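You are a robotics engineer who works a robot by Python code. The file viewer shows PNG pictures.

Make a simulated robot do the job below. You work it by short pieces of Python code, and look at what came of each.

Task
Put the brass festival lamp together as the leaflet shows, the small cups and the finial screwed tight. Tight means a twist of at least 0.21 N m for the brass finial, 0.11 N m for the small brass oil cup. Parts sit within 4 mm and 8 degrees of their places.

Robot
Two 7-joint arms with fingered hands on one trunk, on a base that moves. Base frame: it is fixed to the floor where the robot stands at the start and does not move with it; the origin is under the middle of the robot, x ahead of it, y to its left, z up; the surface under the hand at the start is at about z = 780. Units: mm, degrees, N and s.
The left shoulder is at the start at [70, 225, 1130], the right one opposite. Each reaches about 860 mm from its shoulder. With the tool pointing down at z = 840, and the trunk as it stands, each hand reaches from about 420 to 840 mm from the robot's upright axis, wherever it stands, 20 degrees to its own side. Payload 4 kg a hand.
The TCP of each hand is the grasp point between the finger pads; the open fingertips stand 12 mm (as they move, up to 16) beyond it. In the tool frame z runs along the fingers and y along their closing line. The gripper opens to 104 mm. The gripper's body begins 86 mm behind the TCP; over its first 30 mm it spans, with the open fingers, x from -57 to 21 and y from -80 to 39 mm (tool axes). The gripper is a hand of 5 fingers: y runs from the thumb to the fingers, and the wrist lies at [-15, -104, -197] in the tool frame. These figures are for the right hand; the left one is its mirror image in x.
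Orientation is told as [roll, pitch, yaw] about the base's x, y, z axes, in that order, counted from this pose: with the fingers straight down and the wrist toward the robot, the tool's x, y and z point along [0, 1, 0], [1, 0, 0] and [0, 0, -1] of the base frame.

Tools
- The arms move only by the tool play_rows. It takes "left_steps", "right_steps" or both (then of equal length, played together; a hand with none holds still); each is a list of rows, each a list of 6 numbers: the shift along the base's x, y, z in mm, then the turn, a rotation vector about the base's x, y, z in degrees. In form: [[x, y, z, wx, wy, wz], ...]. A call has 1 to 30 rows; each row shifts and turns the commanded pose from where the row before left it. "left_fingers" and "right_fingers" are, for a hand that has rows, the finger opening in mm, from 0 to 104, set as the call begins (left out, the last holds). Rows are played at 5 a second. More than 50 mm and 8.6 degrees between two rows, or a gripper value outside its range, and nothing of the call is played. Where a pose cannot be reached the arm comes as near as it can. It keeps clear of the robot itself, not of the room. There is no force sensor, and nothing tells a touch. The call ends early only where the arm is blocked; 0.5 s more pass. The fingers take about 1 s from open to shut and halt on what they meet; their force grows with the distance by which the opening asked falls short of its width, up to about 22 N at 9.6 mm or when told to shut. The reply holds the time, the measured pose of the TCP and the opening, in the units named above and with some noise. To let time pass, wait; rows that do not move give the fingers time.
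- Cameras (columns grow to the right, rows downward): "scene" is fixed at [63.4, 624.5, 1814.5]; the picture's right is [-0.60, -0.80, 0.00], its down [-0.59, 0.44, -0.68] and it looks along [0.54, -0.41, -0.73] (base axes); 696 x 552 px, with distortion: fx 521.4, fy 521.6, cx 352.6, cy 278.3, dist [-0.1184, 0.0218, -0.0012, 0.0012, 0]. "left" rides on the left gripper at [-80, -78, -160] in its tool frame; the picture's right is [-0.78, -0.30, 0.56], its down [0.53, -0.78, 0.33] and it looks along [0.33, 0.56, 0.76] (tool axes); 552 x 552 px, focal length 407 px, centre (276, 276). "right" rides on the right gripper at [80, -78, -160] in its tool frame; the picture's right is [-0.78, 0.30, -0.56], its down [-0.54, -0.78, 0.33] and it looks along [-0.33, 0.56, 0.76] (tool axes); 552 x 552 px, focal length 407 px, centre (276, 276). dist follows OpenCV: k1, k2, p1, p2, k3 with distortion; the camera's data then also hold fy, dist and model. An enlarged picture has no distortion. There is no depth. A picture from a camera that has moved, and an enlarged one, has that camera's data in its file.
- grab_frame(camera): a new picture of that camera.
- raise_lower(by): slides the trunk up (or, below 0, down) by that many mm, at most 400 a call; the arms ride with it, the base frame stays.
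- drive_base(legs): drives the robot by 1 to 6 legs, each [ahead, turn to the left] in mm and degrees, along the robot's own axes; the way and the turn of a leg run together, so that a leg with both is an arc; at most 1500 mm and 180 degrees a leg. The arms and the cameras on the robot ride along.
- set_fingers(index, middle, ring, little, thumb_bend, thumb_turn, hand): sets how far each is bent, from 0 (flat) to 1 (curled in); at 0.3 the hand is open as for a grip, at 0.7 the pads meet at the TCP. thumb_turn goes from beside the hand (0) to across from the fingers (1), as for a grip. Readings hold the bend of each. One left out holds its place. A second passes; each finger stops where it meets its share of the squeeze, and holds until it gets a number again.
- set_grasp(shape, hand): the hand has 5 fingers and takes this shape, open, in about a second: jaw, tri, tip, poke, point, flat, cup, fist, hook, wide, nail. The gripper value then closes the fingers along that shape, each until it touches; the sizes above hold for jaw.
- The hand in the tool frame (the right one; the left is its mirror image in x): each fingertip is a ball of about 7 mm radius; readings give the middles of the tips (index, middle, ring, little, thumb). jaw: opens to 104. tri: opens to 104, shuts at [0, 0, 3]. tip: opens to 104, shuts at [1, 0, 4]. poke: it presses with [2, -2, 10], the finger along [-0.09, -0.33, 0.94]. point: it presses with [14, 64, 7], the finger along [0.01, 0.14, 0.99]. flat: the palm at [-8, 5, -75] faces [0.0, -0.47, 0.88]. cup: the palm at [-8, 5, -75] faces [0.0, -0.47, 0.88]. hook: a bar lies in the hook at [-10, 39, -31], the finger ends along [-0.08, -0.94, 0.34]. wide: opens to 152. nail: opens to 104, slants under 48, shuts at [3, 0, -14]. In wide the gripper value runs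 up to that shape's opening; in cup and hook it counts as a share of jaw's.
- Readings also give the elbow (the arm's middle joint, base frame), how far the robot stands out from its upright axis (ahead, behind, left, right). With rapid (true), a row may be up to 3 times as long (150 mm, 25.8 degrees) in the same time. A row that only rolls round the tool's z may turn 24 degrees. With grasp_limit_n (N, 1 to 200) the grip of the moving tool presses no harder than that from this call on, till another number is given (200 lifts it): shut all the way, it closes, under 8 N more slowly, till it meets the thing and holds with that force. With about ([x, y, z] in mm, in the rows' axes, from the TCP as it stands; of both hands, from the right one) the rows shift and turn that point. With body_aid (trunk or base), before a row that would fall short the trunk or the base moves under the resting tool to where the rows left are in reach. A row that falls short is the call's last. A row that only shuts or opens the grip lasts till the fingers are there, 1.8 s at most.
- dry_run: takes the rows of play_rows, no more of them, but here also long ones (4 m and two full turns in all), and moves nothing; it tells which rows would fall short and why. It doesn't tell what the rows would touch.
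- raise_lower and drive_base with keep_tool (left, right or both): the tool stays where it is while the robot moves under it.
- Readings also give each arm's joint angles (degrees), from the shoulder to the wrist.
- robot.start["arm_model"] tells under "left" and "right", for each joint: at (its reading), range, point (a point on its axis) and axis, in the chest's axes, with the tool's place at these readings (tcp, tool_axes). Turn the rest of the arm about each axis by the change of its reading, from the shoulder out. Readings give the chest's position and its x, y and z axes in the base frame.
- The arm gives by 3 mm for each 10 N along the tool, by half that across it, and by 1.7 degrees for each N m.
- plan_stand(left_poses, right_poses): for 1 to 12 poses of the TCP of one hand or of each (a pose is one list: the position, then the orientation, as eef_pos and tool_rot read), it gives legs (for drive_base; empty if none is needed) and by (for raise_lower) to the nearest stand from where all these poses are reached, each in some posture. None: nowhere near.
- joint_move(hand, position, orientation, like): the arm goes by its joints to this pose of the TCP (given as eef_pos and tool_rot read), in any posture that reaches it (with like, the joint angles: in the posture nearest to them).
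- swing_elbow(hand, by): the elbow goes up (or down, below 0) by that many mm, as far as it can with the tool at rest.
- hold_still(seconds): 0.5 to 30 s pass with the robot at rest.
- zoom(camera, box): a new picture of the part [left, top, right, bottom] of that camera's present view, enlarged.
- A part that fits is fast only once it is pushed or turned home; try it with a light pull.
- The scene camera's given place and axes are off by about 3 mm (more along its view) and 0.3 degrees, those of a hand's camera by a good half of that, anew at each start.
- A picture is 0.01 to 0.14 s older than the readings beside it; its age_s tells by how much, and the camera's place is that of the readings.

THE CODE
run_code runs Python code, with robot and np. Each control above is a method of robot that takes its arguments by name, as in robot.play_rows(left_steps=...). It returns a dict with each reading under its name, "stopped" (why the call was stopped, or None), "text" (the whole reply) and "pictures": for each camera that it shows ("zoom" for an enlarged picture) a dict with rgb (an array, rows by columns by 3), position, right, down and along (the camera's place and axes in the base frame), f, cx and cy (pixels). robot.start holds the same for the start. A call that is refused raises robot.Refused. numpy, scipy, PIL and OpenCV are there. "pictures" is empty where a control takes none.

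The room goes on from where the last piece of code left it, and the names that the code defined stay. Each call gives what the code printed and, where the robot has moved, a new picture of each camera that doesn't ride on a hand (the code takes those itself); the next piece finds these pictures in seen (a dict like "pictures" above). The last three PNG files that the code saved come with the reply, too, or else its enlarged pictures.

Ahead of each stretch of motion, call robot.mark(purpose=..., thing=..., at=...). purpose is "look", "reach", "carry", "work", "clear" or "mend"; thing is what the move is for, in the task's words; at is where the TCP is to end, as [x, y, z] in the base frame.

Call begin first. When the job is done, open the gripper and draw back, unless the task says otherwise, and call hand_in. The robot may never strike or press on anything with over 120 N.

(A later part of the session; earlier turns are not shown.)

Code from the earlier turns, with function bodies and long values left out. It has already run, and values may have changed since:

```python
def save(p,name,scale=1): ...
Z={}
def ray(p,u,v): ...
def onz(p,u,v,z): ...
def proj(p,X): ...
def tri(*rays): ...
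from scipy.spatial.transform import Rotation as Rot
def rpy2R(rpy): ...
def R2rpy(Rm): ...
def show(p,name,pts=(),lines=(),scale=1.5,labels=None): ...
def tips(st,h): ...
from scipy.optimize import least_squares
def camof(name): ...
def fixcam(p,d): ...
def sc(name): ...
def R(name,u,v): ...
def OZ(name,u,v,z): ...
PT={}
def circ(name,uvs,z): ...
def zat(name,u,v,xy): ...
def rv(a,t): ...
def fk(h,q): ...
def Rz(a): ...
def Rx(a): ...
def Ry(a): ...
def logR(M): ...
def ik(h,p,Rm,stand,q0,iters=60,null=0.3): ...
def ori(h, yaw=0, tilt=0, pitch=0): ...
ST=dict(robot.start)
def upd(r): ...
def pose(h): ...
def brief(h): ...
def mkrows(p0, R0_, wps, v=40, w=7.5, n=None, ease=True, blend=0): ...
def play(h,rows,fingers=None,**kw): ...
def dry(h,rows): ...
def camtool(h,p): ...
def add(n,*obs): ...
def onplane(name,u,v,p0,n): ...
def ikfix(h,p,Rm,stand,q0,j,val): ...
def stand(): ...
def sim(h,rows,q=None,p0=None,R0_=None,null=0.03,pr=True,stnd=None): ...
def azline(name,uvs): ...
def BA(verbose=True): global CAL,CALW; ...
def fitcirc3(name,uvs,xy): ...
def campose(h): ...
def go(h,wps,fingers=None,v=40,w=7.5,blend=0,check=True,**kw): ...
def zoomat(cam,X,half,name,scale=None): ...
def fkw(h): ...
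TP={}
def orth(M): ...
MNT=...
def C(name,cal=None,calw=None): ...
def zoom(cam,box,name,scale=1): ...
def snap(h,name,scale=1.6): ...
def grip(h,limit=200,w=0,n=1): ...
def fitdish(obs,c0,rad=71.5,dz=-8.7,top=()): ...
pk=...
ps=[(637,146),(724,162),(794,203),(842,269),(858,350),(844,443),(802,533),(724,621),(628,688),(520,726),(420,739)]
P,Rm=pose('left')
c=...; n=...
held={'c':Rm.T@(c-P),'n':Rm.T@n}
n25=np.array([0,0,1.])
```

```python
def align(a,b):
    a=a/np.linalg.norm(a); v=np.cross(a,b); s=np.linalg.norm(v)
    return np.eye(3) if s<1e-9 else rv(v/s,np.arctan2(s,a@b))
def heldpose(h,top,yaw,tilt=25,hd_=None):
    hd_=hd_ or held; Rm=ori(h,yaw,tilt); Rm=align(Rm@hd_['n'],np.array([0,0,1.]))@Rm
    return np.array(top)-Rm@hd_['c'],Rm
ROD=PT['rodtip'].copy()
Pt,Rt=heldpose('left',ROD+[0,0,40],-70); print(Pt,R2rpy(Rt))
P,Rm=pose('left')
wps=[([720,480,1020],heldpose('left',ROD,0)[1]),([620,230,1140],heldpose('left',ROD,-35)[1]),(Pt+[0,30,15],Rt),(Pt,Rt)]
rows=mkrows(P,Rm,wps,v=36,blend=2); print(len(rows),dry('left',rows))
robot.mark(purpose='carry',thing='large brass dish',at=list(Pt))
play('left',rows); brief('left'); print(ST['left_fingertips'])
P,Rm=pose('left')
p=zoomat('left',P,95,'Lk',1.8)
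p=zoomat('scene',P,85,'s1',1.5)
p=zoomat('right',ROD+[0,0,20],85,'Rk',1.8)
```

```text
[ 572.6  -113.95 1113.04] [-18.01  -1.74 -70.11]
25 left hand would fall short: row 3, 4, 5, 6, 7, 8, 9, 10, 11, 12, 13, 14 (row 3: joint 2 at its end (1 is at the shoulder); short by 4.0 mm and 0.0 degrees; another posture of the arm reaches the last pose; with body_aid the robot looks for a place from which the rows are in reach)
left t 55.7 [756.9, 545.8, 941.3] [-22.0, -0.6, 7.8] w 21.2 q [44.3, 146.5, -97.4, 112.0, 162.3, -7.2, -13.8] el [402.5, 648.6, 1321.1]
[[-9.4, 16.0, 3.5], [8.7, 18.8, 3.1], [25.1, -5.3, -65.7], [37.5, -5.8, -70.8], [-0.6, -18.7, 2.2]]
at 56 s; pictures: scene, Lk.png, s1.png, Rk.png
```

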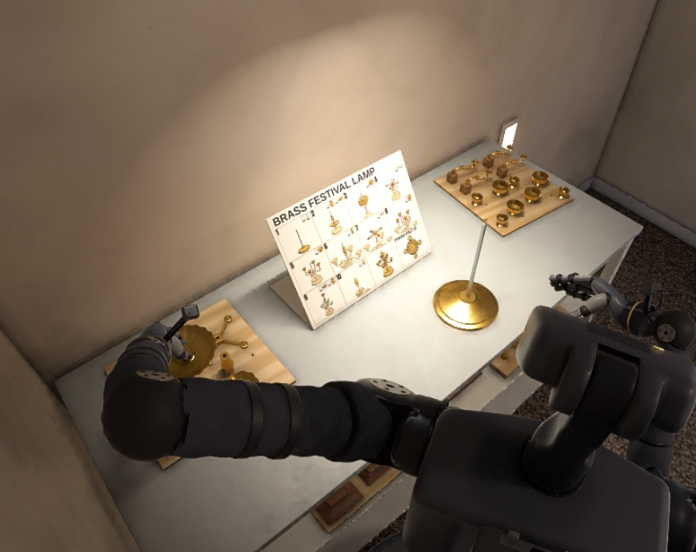

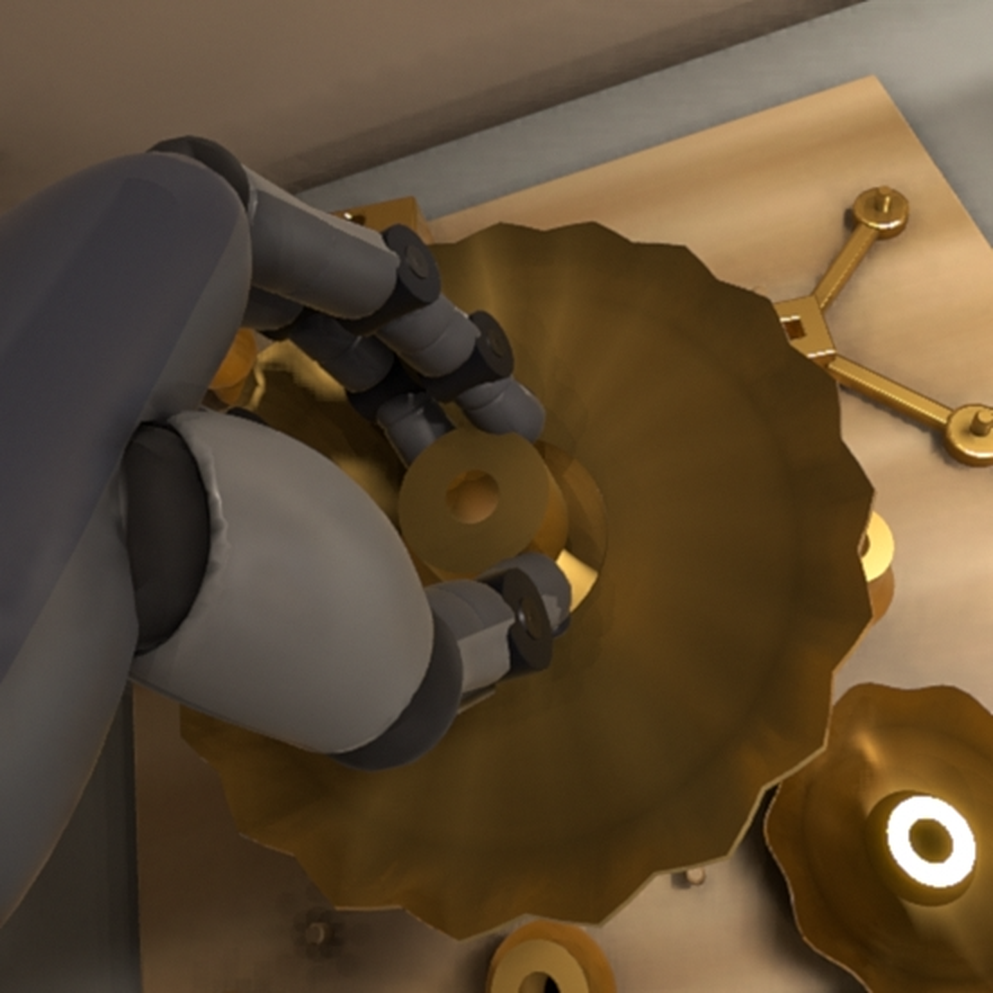

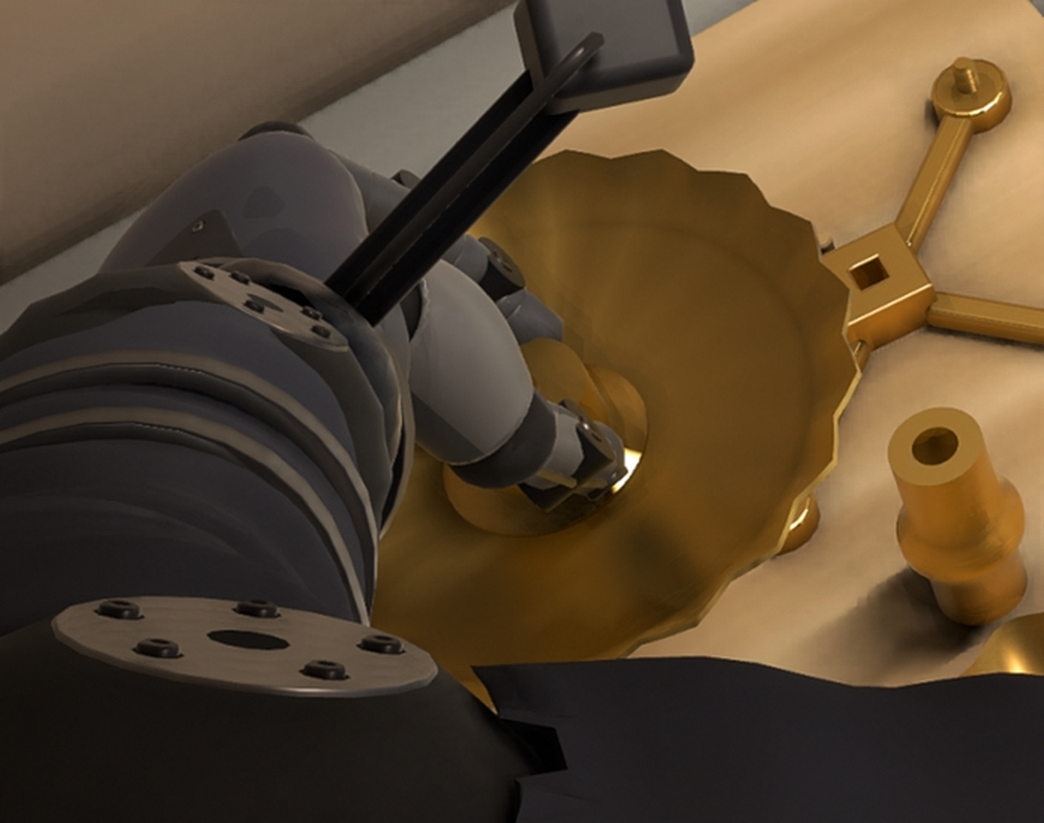

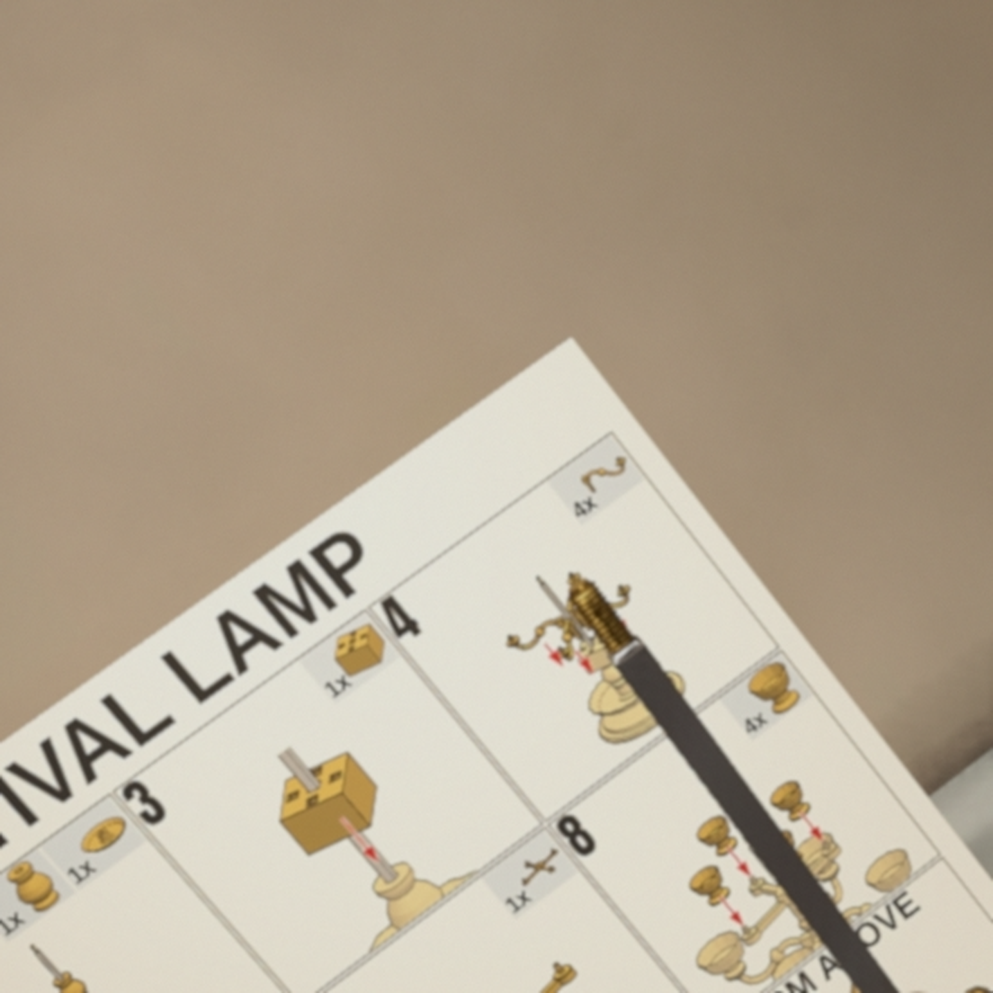

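```python
P,Rm=pose('left')
def H(yaw): return heldpose('left',ROD,yaw)[1]
cands={
'a':[([830,480,960],H(0)),([850,330,1110],H(-25)),([760,100,1150],H(-50)),(Pt+[20,20,15],Rt),(Pt,Rt)],
'b':[([800,420,950],H(0)),([720,250,1020],H(-25)),([640,60,1130],H(-50)),(Pt+[10,30,15],Rt),(Pt,Rt)],
'c':[([760,380,930],H(5)),([650,200,960],H(-20)),([610,60,1100],H(-45)),(Pt+[10,30,15],Rt),(Pt,Rt)],
'd':[([790,440,950],H(-25)),([700,280,1030],H(-55)),([630,80,1130],H(-70)),(Pt+[10,30,15],Rt),(Pt,Rt)],
'e':[([800,440,950],H(25)),([700,250,1030],H(10)),([630,80,1130],H(-30)),(Pt+[10,30,15],Rt),(Pt,Rt)],
}
for k,w_ in cands.items():
    rows=mkrows(P,Rm,w_,v=38,blend=2); print(k,len(rows),dry('left',rows))
```

```text
a 24 every row is in reach
b 21 every row is in reach
c 22 left hand would fall short: row 8, 9, 10, 11, 12, 13, 14, 15, 16 (row 8: joint 2, 5 at its end (1 is at the shoulder); short by 26.0 mm and 3.0 degrees; another posture of the arm reaches the last pose; with body_aid the robot looks for a place from which the rows are in reach)
d 23 every row is in reach
e 22 left hand would fall short: row 4, 5, 6, 7, 8, 9, 10, 11, 12, 13, 14, 15 (row 4: joint 2, 5 at its end (1 is at the shoulder); short by 34.0 mm and 2.0 degrees; another posture of the arm reaches the last pose; with body_aid the robot looks for a place from which the rows are in reach)
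at 56 s; pictures: scene
```

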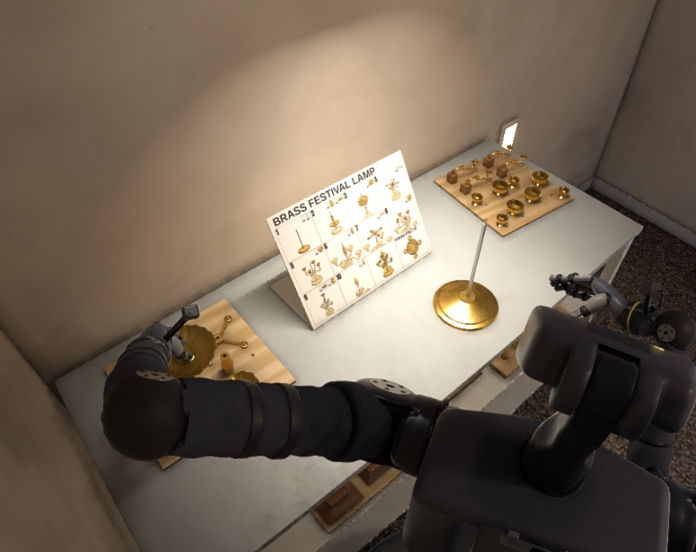

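```python
robot.mark(purpose='carry',thing='large brass dish',at=list(Pt))
go('left',cands['b'],v=38,blend=2); print(ST['left_fingertips'],ST.get("left joints allow a turn about the tool's z of"))
P,Rm=pose('left')
p=zoomat('left',P,95,'Lk',1.8)
p=zoomat('scene',P,85,'s1',1.5)
p=zoomat('right',ROD+[0,0,20],85,'Rk',1.8)
```

```text
left t 60.4 [570.1, -116.8, 1115.8] [-17.9, -2.1, -69.7] w 20.2 q [-42.4, 140.2, 45.5, 86.6, 125.3, -41.6, 26.8] el [590.5, 322.9, 1315.0]
[[-9.4, 16.0, 3.5], [8.7, 18.8, 3.1], [25.1, -5.3, -65.7], [37.5, -5.8, -70.8], [-0.3, -18.2, 3.2]] [70.0, -50.0]
at 60 s; pictures: scene, Lk.png, s1.png, Rk.png
```

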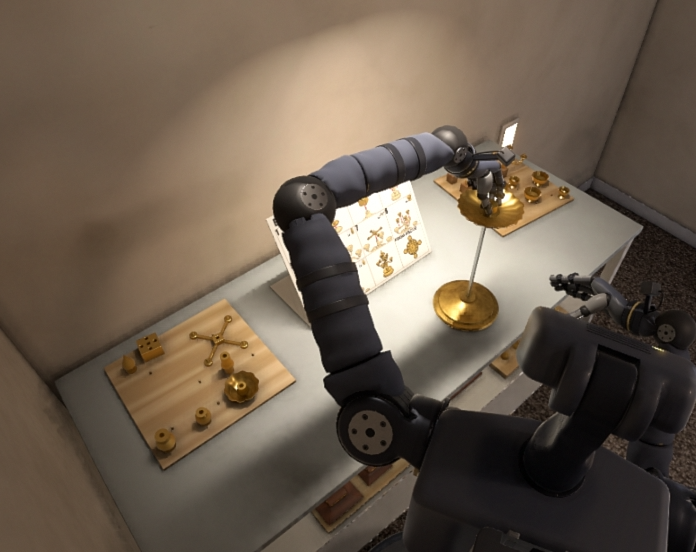

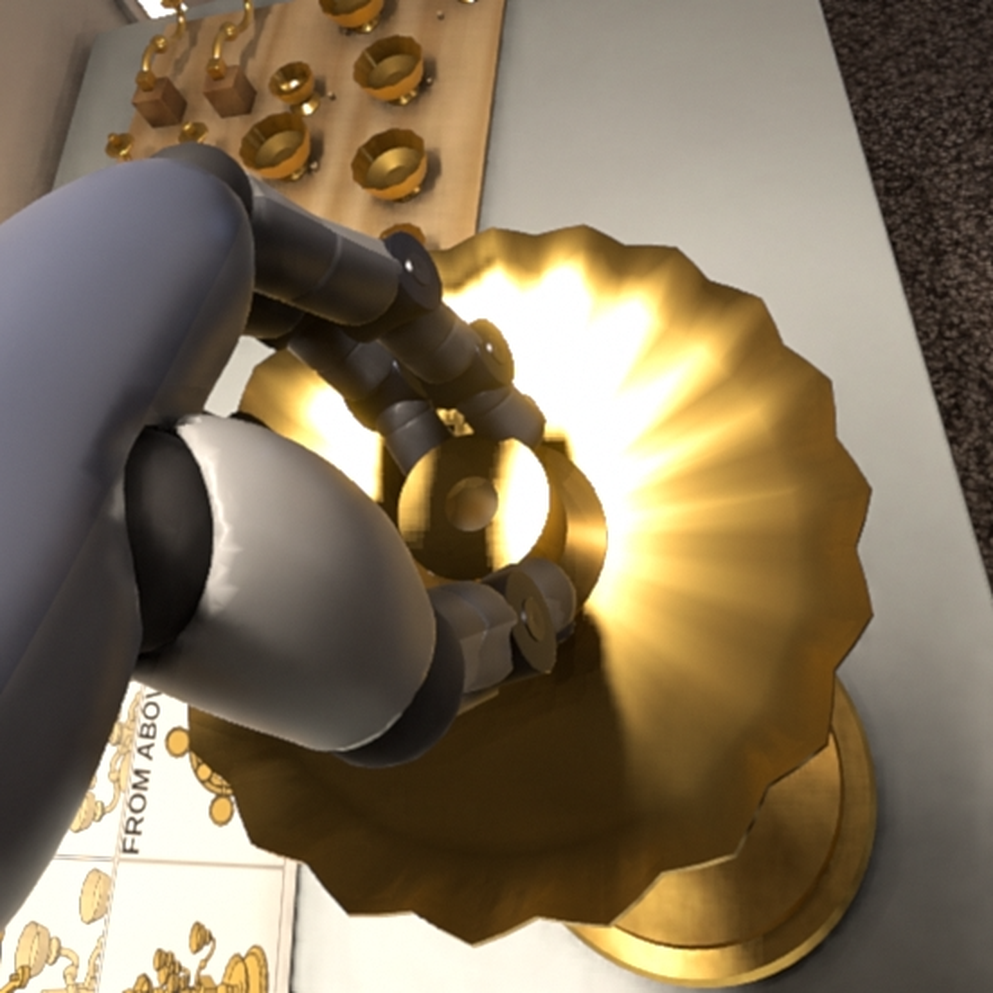

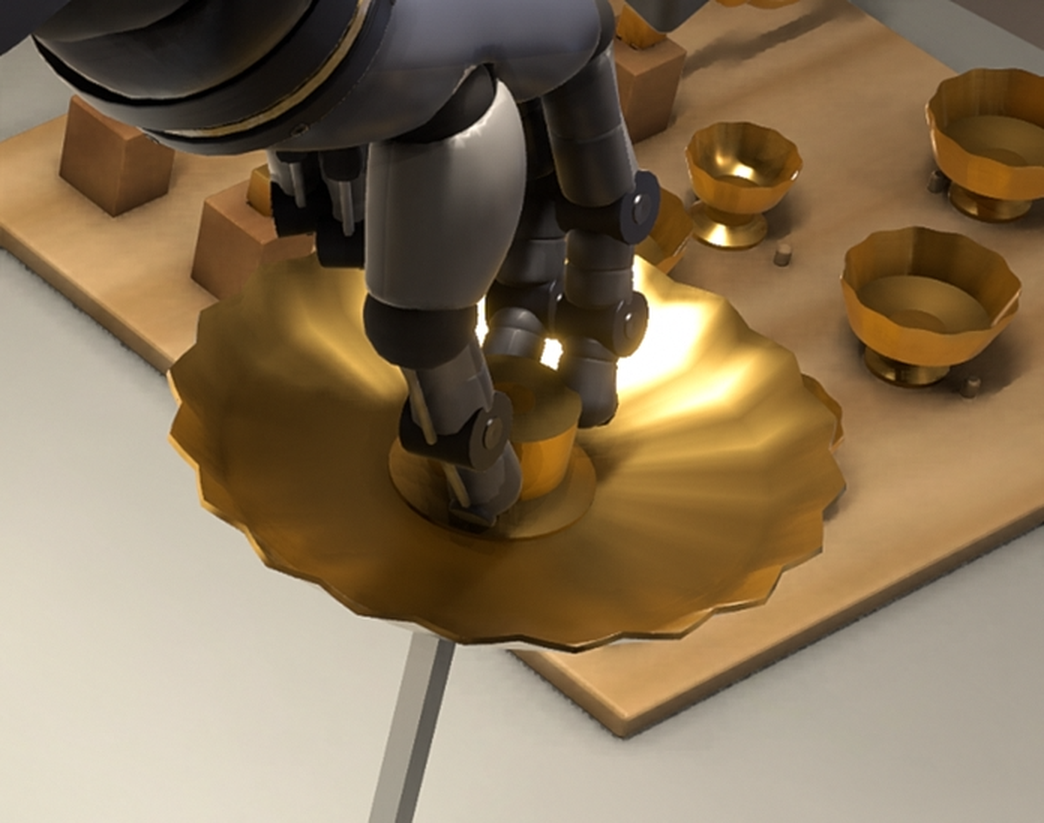

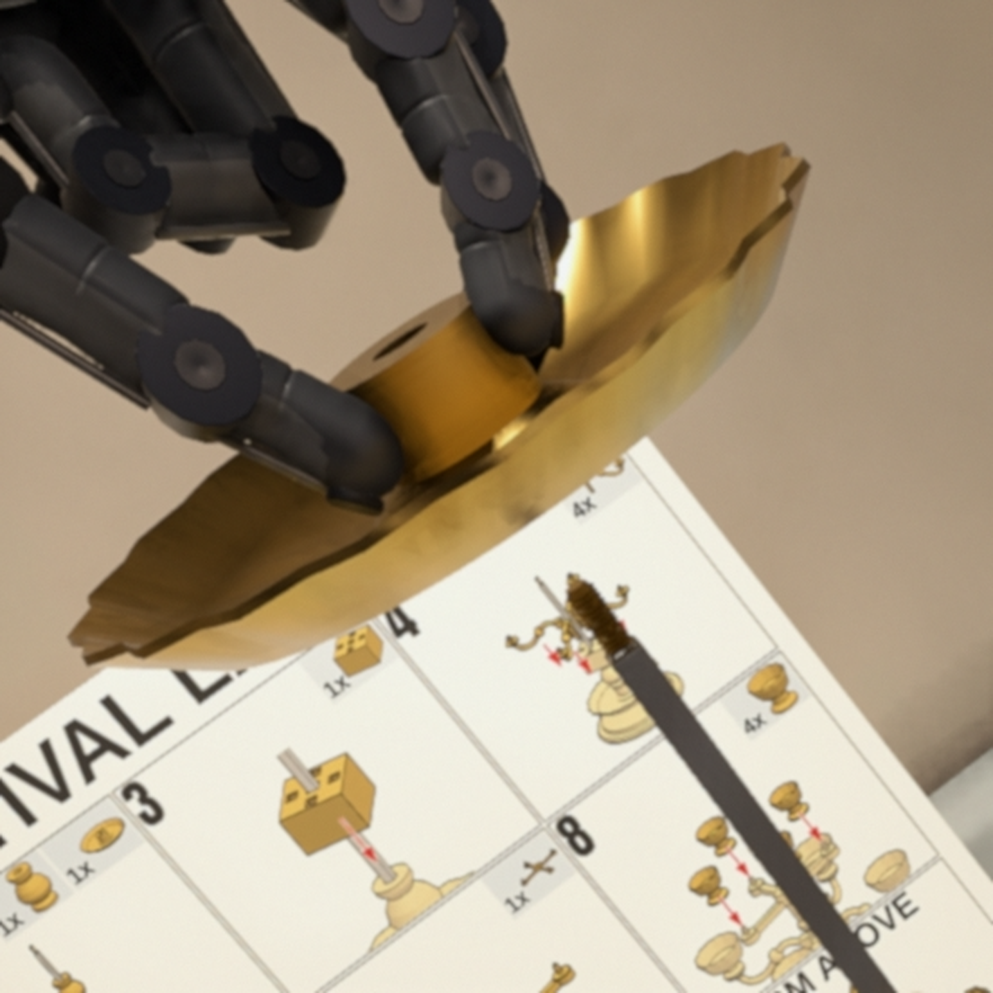

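```python
pk=[(496,227),(582,225),(675,247),(762,298),(831,381),(871,488),(873,614),(829,745),(737,853),(612,924),(474,945),(349,914),(251,843)]
ps=[(167,372),(170,438),(202,503),(266,567),(358,616),(467,643),(578,649),(681,636),(768,601),(822,551),(845,487)]
P,Rm=pose('left')
for obs in ([('Lk',pk)],[('Lk',pk),('s1',ps)]):
    c,n,f=fitdish(obs,P,top=[('Lk',(472,503))]); print(c,n,np.degrees(np.arccos(n[2])),f); print('tool',Rm.T@(c-P),Rm.T@n)
print('by right cam',tri(R('Rk',400,342),R('Lk',472,503)), 'pred px',proj(C('Rk'),c)*1.8,'rod px',proj(C('Rk'),[ROD,ROD-[0,0,60]])*1.8)
print('rod in s1',proj(C('s1'),[ROD-[0,0,20],ROD-[0,0,60]])*1.5)
print('base by left cam',circ('Lk',[(572,928),(640,972),(720,986),(800,962),(858,890),(877,800),(862,725)],783.5))
print('base by scene',circ('base2',[(96,410),(130,525),(260,665),(420,733),(560,748),(700,722),(820,645),(890,540)],782))
```

```text
[ 572.74 -117.12 1117.24] [ 0.01 -0.    1.  ] 0.32977688450565806 [ 0.1 -0.1 -0.   0.2 -0.  -0.1  0.   0.3 -0.  -0.2 -0.1 -0.1  0.1  0.1  0.1 -0. ]
tool [ 1.82  1.27 -2.05] [-0.3   0.04 -0.95]
[ 572.93 -117.08 1117.7 ] [ 0.03 -0.01  1.  ] 1.6995581234576296 [ 0.5 -0.1 -0.3 -0.2 -0.3 -0.2  0.   0.4  0.1 -0.2 -0.2 -0.3 -0.1  0.5 -0.6 -0.7  0.3  0.7 -0.1 -0.7 -0.3  0.  -0.1 -0.2 -0.6  0.4  0. ]
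tool [ 1.87  1.31 -2.55] [-0.29  0.06 -0.96]
by right cam (array([ 571.8 , -114.43, 1119.38]), [1.67, 1.67]) pred px [425.27 332.58] rod px [[581.91 572.27]
 [774.15 834.18]]
rod in s1 [[438.35 624.11]
 [406.4  756.14]]
base by left cam (array([ 573.61, -113.16,  783.5 ]), np.float64(165.2), array([ 0.3, -0.5, -0.2,  0.7, -0.3, -0.1,  0.1]))
base by scene (array([ 575.27, -114.13,  782.  ]), np.float64(167.5), array([-0.1, -0.3,  0.5,  0.3,  0.1, -0.3, -1. ,  0.9]))
at 60 s; pictures: none, as the robot has not moved
```

```python
for n_ in ('Lk','Rk'):
    p=Z[n_]; P_,R_=TP[n_]; c_,M=MNT[camof(n_)]; print(n_,p['position']-(P_+R_@c_),np.degrees(logR(orth(np.c_[p['right'],p['down'],p['along']])@(R_@M).T)))
print(fkw('left'),ST['left_eef_pos'],ST['chest position'],ST['chest axes'])
ps2=ps+[(743,318),(800,366),(688,294),(200,312),(245,275)]
c2,n2,f=fitdish([('s1',ps)],c); print('scene only',c2,n2,f)
p=zoomat('right',ROD+[0,0,20],35,'Rm',1.8)
p=zoomat('scene',ROD+[0,0,15],45,'s2',1.5)
show(C('Rm'),'Rm',[ROD,c],[[ROD-[0,0,60],ROD+[0,0,60]]],scale=1.8)
show(C('s2'),'s2',[ROD,c],[[ROD-[0,0,60],ROD+[0,0,60]]],scale=1.5)
```

```text
Lk [ 1.51  0.49 -0.17] [ 0.09 -0.11  0.04]
Rk [ 0.26 -0.77  2.78] [-0.12  0.16  0.  ]
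(array([ 570.93, -116.98, 1115.82]), array([-17.82,  -2.24, -69.77])) [570.1, -116.8, 1115.8] [94.1, 334.6, 1130.1] [[0.4981, -0.8671, 0.0], [0.8671, 0.4981, -0.0004], [0.0003, 0.0002, 1.0]]
scene only [ 573.27 -117.42 1118.38] [0.02 0.   1.  ] [ 0.3 -0.4 -0.4  0.4  0.6 -0.2 -0.6 -0.   0.4  0.2 -0.3]
at 60 s; pictures: Rm.png, s2.png
```

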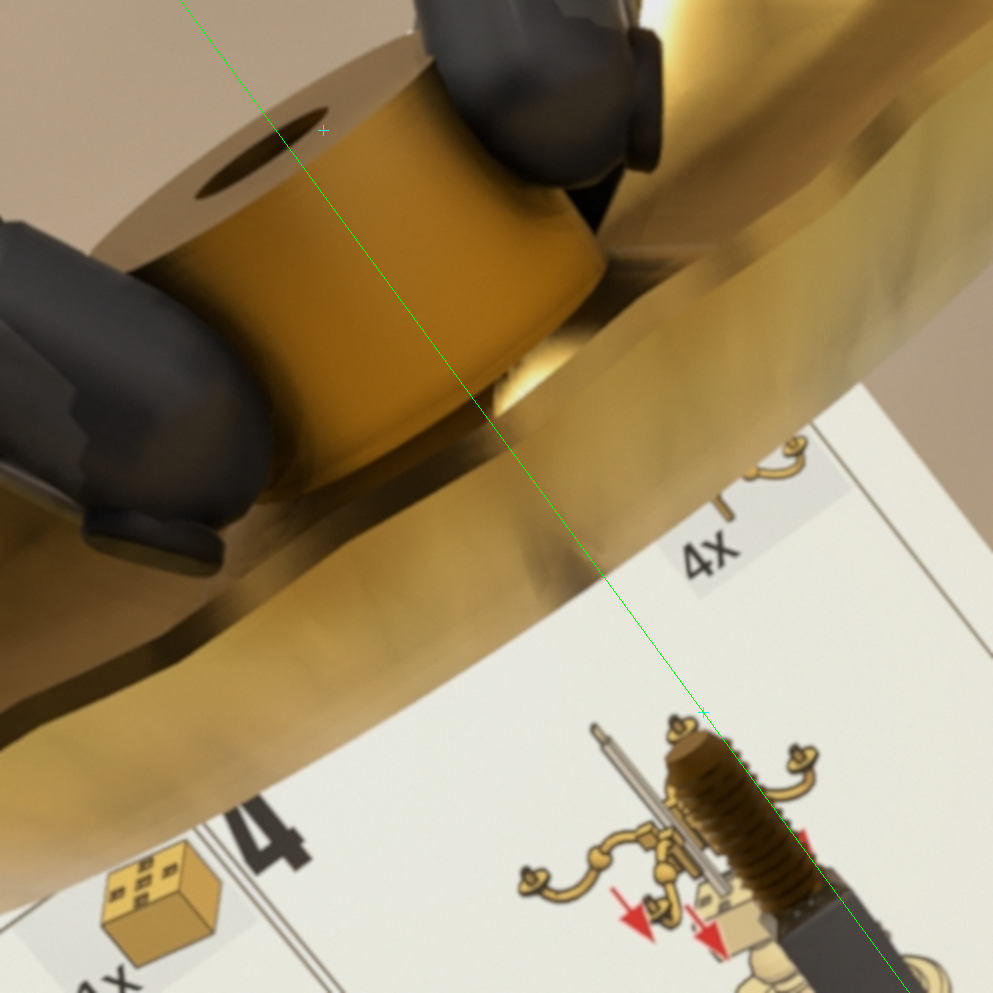

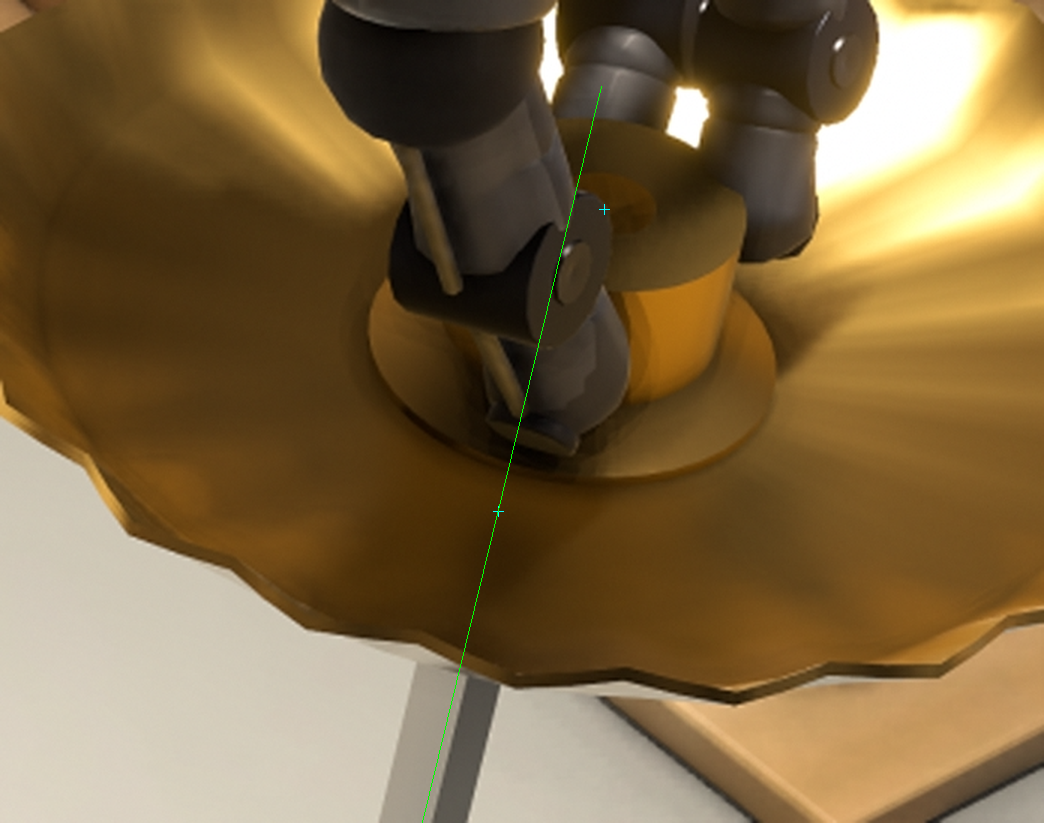

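```python
OFF={}   # per-picture shift of a camera, found from the rod in that picture
_C=C
def C(name,cal=None,calw=None):
    q=_C(name,cal,calw)
    if name in OFF: q['position']=q['position']+OFF[name]
    return q
def anchor(name,uv,X):
    OFF.pop(name,None); o,d=R(name,*uv); v=np.array(X)-o; OFF[name]=v-d*(v@d); return OFF[name]
print(anchor('Rm',(690,745),ROD))
print(tri(R('Rm',262,153),R('s2',607,203)))
RFIX=C('Rm')
def zoomR(X,half,name,scale=1.5):
    p=zoomat('right',X,half,name,scale); OFF.pop(name,None); TP[name]=TP['Rm']; OFF[name]=OFF['Rm']; return p
def mv(h,d,v=10,rot=None,n=None,**kw):
    rows=mkrows(np.zeros(3),np.eye(3),[(np.array(d,float),None if rot is None else Rot.from_rotvec(rot,degrees=True).as_matrix())],v=v,n=n)
    dd=dry(h,rows)
    if 'every row' not in dd: print('NOT MOVED:',dd); return None
    r=play(h,rows,**kw); brief(h); return r
robot.mark(purpose='carry',thing='large brass dish',at=[574,-116,1097])
mv('left',[4.0,0.4,-18],v=8)
p=zoomR(ROD+[0,0,12],30,'Rn',1.5); show(C('Rn'),'Rn',[ROD],[[ROD-[0,0,60],ROD+[0,0,60]]],scale=1.5)
p=zoomat('scene',ROD+[0,0,15],40,'s3',1.3); show(C('s3'),'s3',[ROD],[[ROD-[0,0,60],ROD+[0,0,60]]],scale=1.3)
```

```text
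[ 0.3 -2.2  1.2]
(array([ 571.63, -115.24, 1120.14]), [0.18, 0.18])
left t 61.9 [575.6, -116.7, 1097.2] [-17.9, -2.1, -69.7] w 20.3 q [-43.7, 139.5, 44.5, 87.6, 124.2, -39.4, 27.0] el [597.2, 321.3, 1307.1]
at 62 s; pictures: scene, Rn.png, s3.png
```

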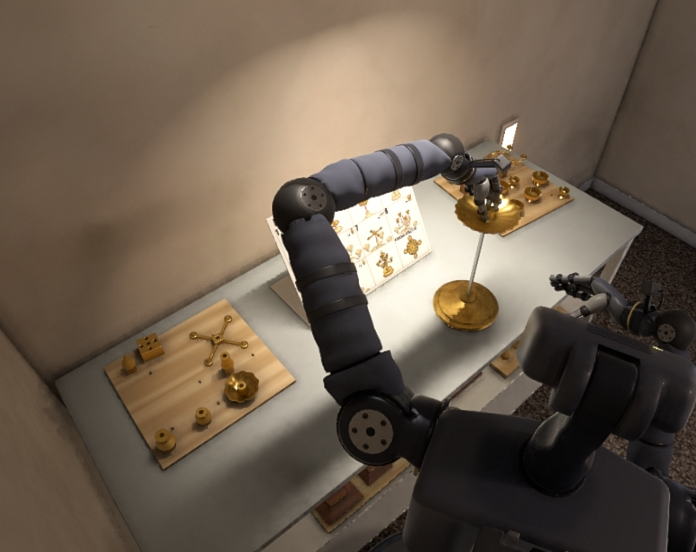

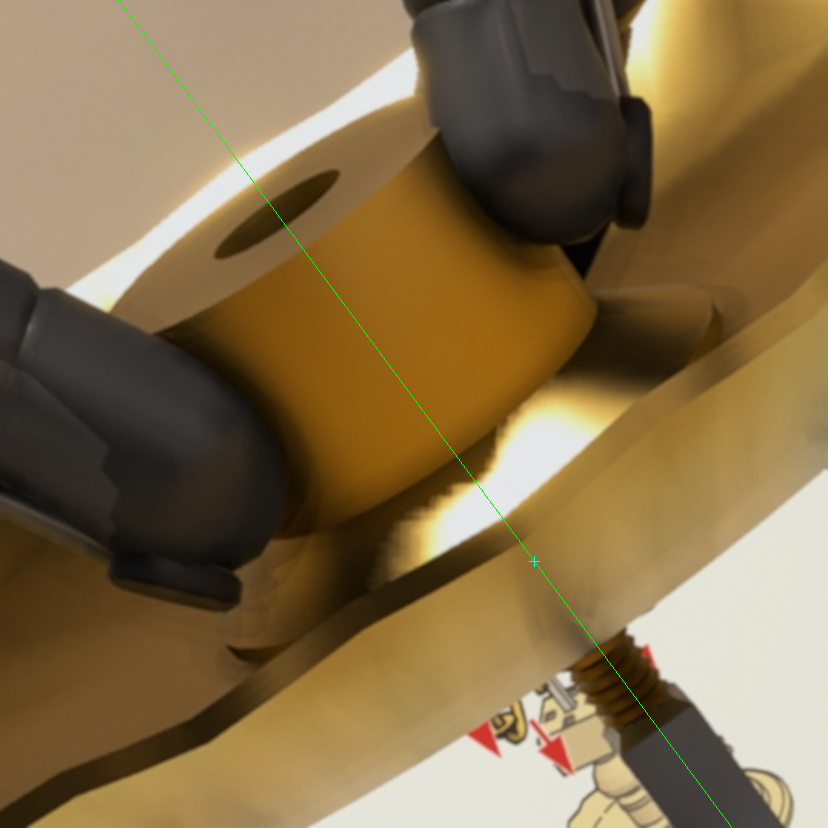

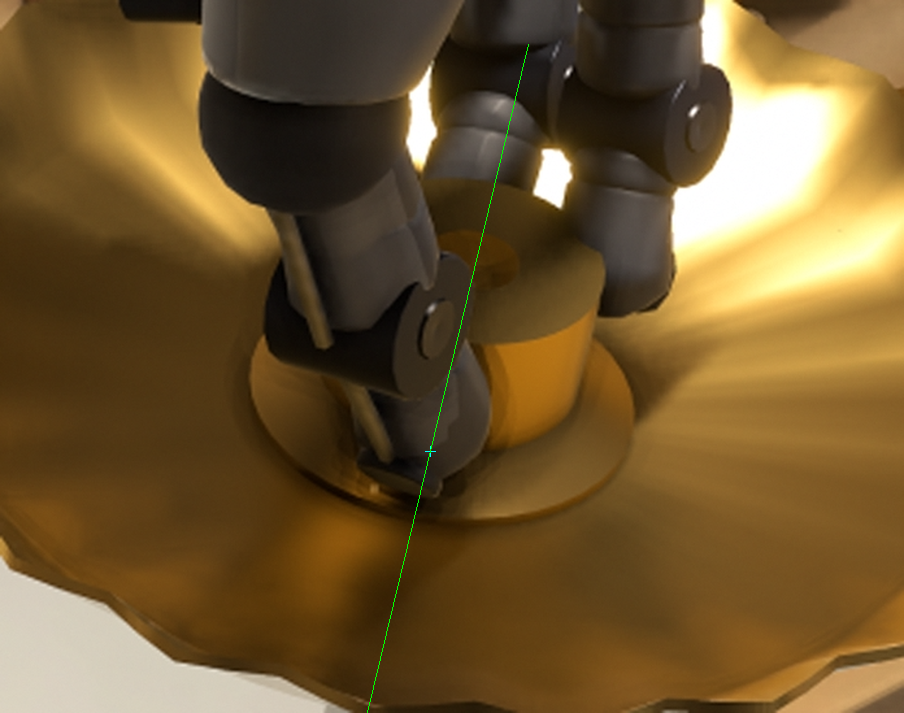

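```python
print(tri(R('Rn',277,214),R('s3',470,259)))
robot.mark(purpose='carry',thing='large brass dish',at=[574,-116,837])
mv('left',[-0.9,0,-32],v=6); print(ST['left_fingertips'])
p=zoomR(ROD+[0,0,-15],35,'Rn',1.5); show(C('Rn'),'Rn',[ROD],[[ROD-[0,0,100],ROD+[0,0,60]]],scale=1.5)
p=zoomat('scene',ROD+[0,0,-20],60,'s3',1.3); show(C('s3'),'s3',[ROD],[[ROD-[0,0,160],ROD+[0,0,60]]],scale=1.3)
```

```text
(array([ 576.41, -114.69, 1102.36]), [0.12, 0.12])
left t 63.6 [573.3, -115.9, 1065.4] [-17.8, -2.1, -69.5] w 20.3 q [-45.2, 139.1, 42.4, 90.4, 121.6, -34.9, 28.8] el [599.9, 322.4, 1304.2]
[[-9.1, 15.3, 4.2], [10.6, 19.3, 3.0], [25.1, -5.3, -65.7], [37.5, -5.8, -70.8], [0.3, -18.2, 3.0]]
at 64 s; pictures: scene, Rn.png, s3.png
```

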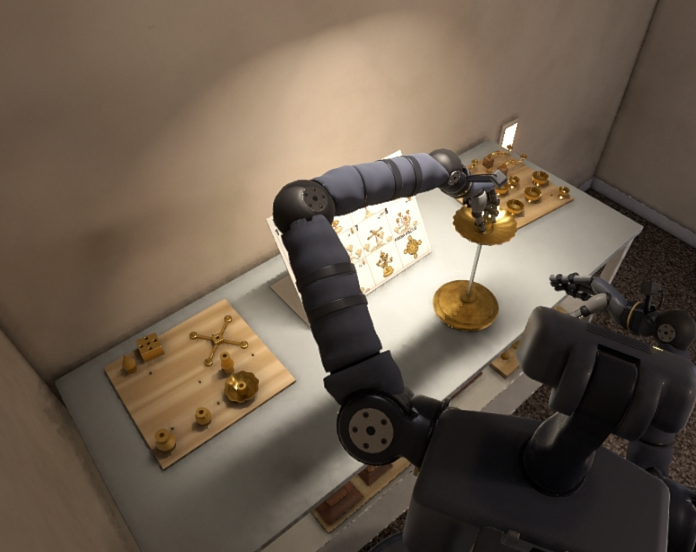

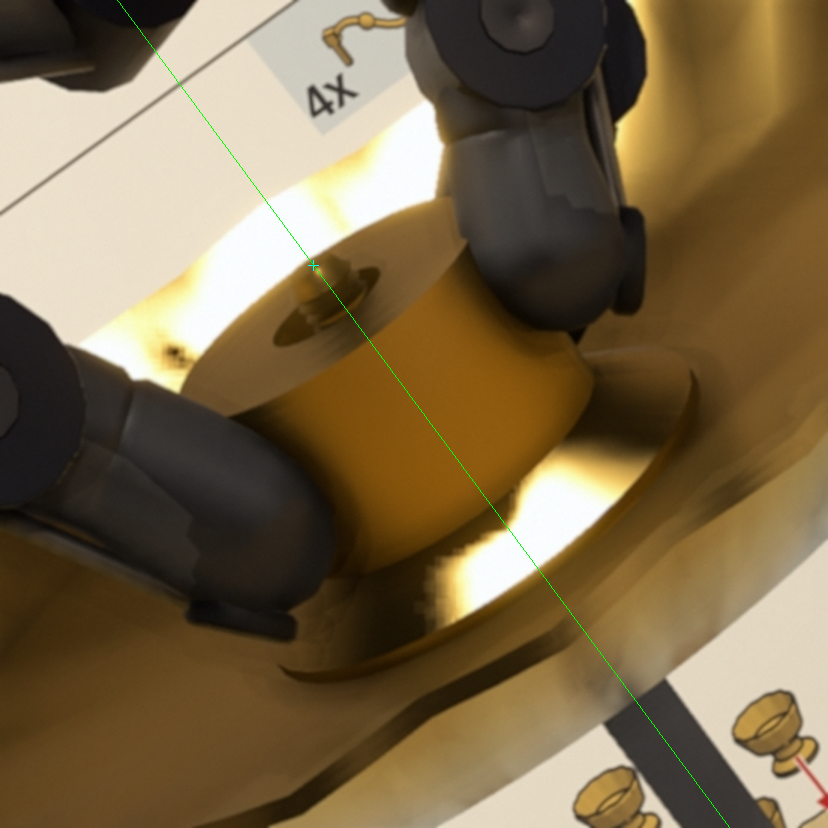

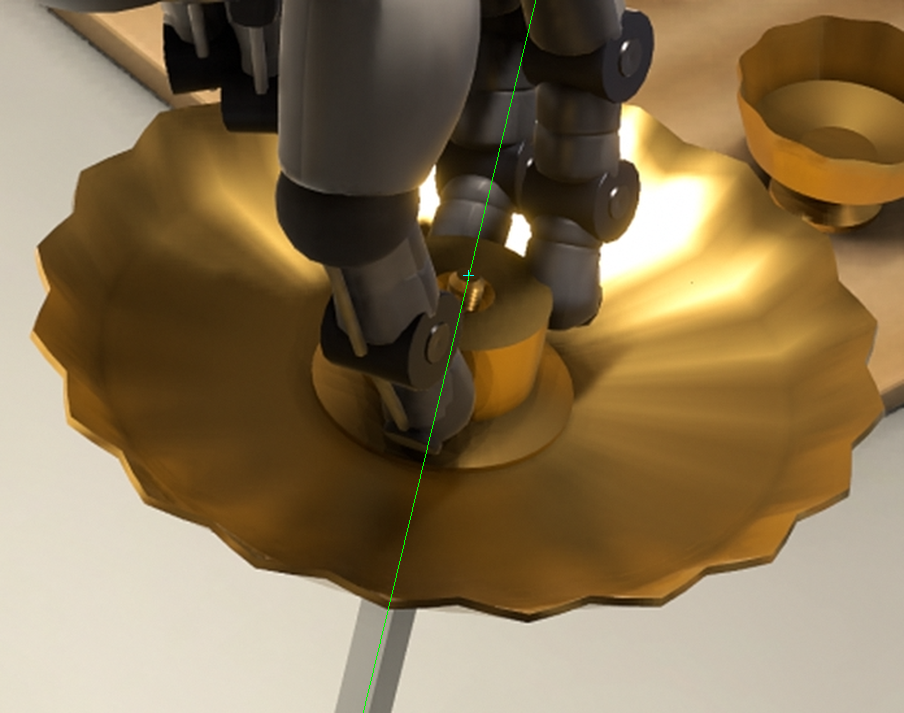

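```python
mv('left',[0.5,-0.3,-14],v=7)
ax_=np.array([-0.34,0.94,0])*6
mv('left',[0,0,-22],v=5,rot=ax_,about=[2,0.5,-7],grasp_limit_n=12); print(ST['left_fingertips'])
p=zoomR(ROD+[0,0,-20],55,'Rn',1.5); show(C('Rn'),'Rn',[ROD],[[ROD-[0,0,140],ROD+[0,0,60]]],scale=1.5)
p=zoomat('scene',ROD+[0,0,-20],75,'s3',1.3); show(C('s3'),'s3',[ROD],[[ROD-[0,0,200],ROD+[0,0,60]]],scale=1.3)
snap('left','Ll',1.5)
```

```text
left t 64.8 [573.8, -116.7, 1051.8] [-17.9, -2.1, -69.7] w 20.3 q [-46.3, 139.1, 41.7, 91.0, 120.7, -33.1, 29.3] el [602.3, 317.4, 1300.3]
left t 66.3 [575.0, -118.2, 1030.4] [-23.7, -2.1, -69.5] w 21.8 q [-51.5, 135.4, 44.5, 90.8, 123.7, -30.4, 25.8] el [615.1, 322.1, 1273.5]
[[-7.8, 15.9, 4.1], [7.8, 18.8, 3.1], [25.1, -5.3, -65.7], [37.5, -5.8, -70.8], [0.3, -19.3, 2.5]]
at 66 s; pictures: scene, Rn.png, s3.png, Ll.png
```

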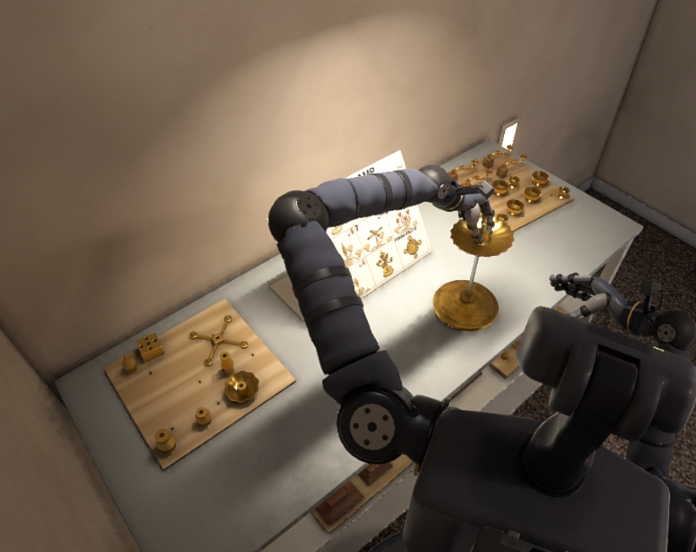

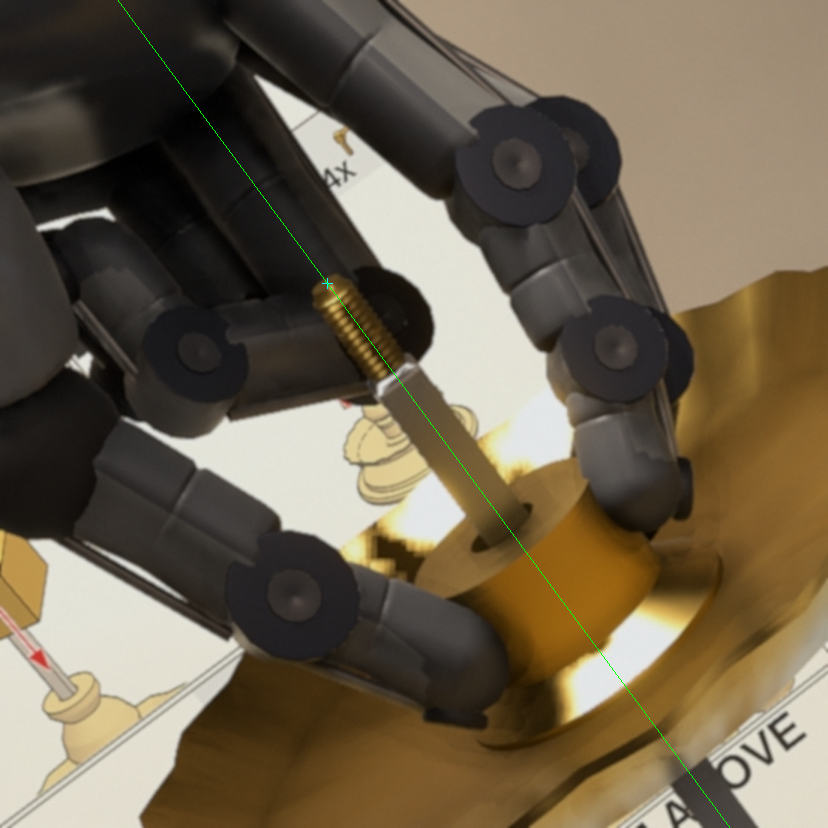

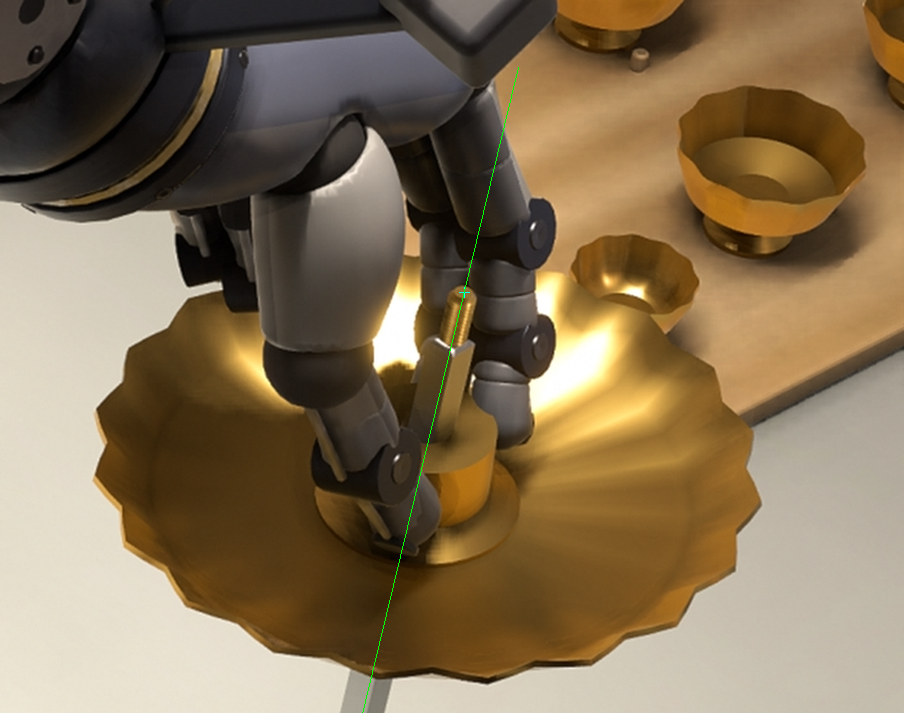

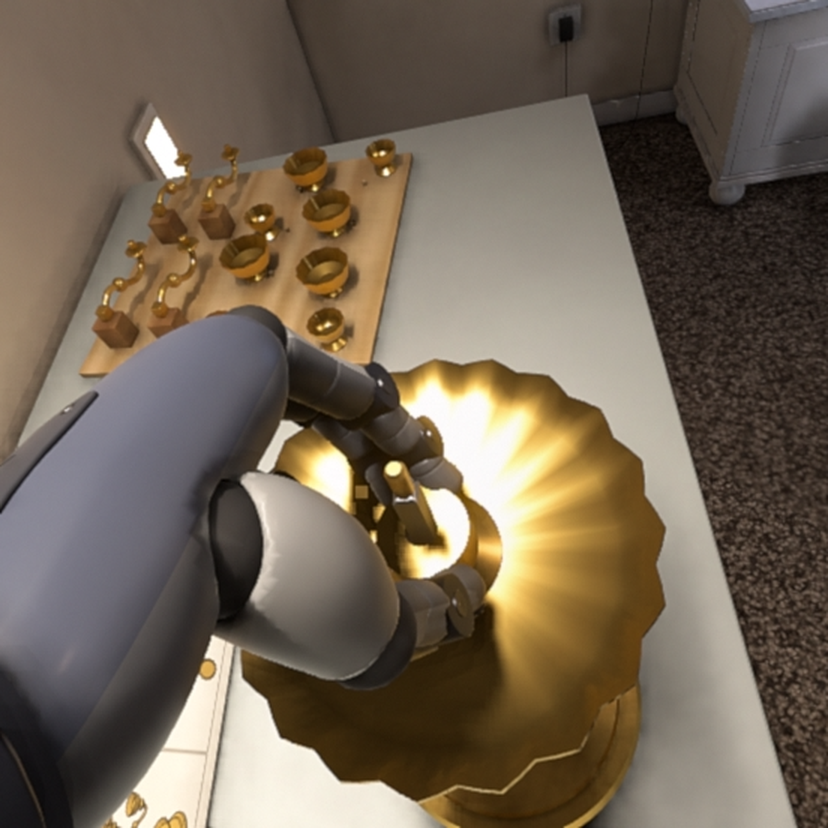

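```python
p=zoomat('left',ROD+[0,0,-12],15,'Lrod',1.8)
mv('left',[-0.3,0.8,-100],v=18); print(ST['left_fingertips'])
p=zoomR(ROD+[0,0,-60],95,'Rn',1.5); show(C('Rn'),'Rn',[ROD],[[ROD-[0,0,240],ROD+[0,0,30]]],scale=1.5)
p=zoomat('scene',ROD+[0,0,-80],100,'s3',1.3); show(C('s3'),'s3',[ROD],[[ROD-[0,0,250],ROD+[0,0,30]]],scale=1.3)
```

```text
left t 68.1 [574.8, -115.7, 930.6] [-23.8, -2.1, -69.5] w 21.4 q [-61.3, 136.3, 40.7, 91.9, 118.5, -17.7, 26.7] el [627.7, 296.7, 1235.0]
[[-7.8, 15.9, 4.1], [7.8, 18.8, 3.1], [25.1, -5.3, -65.7], [37.5, -5.8, -70.8], [-2.0, -18.9, 2.9]]
at 68 s; pictures: scene, Lrod.png, Rn.png, s3.png
```

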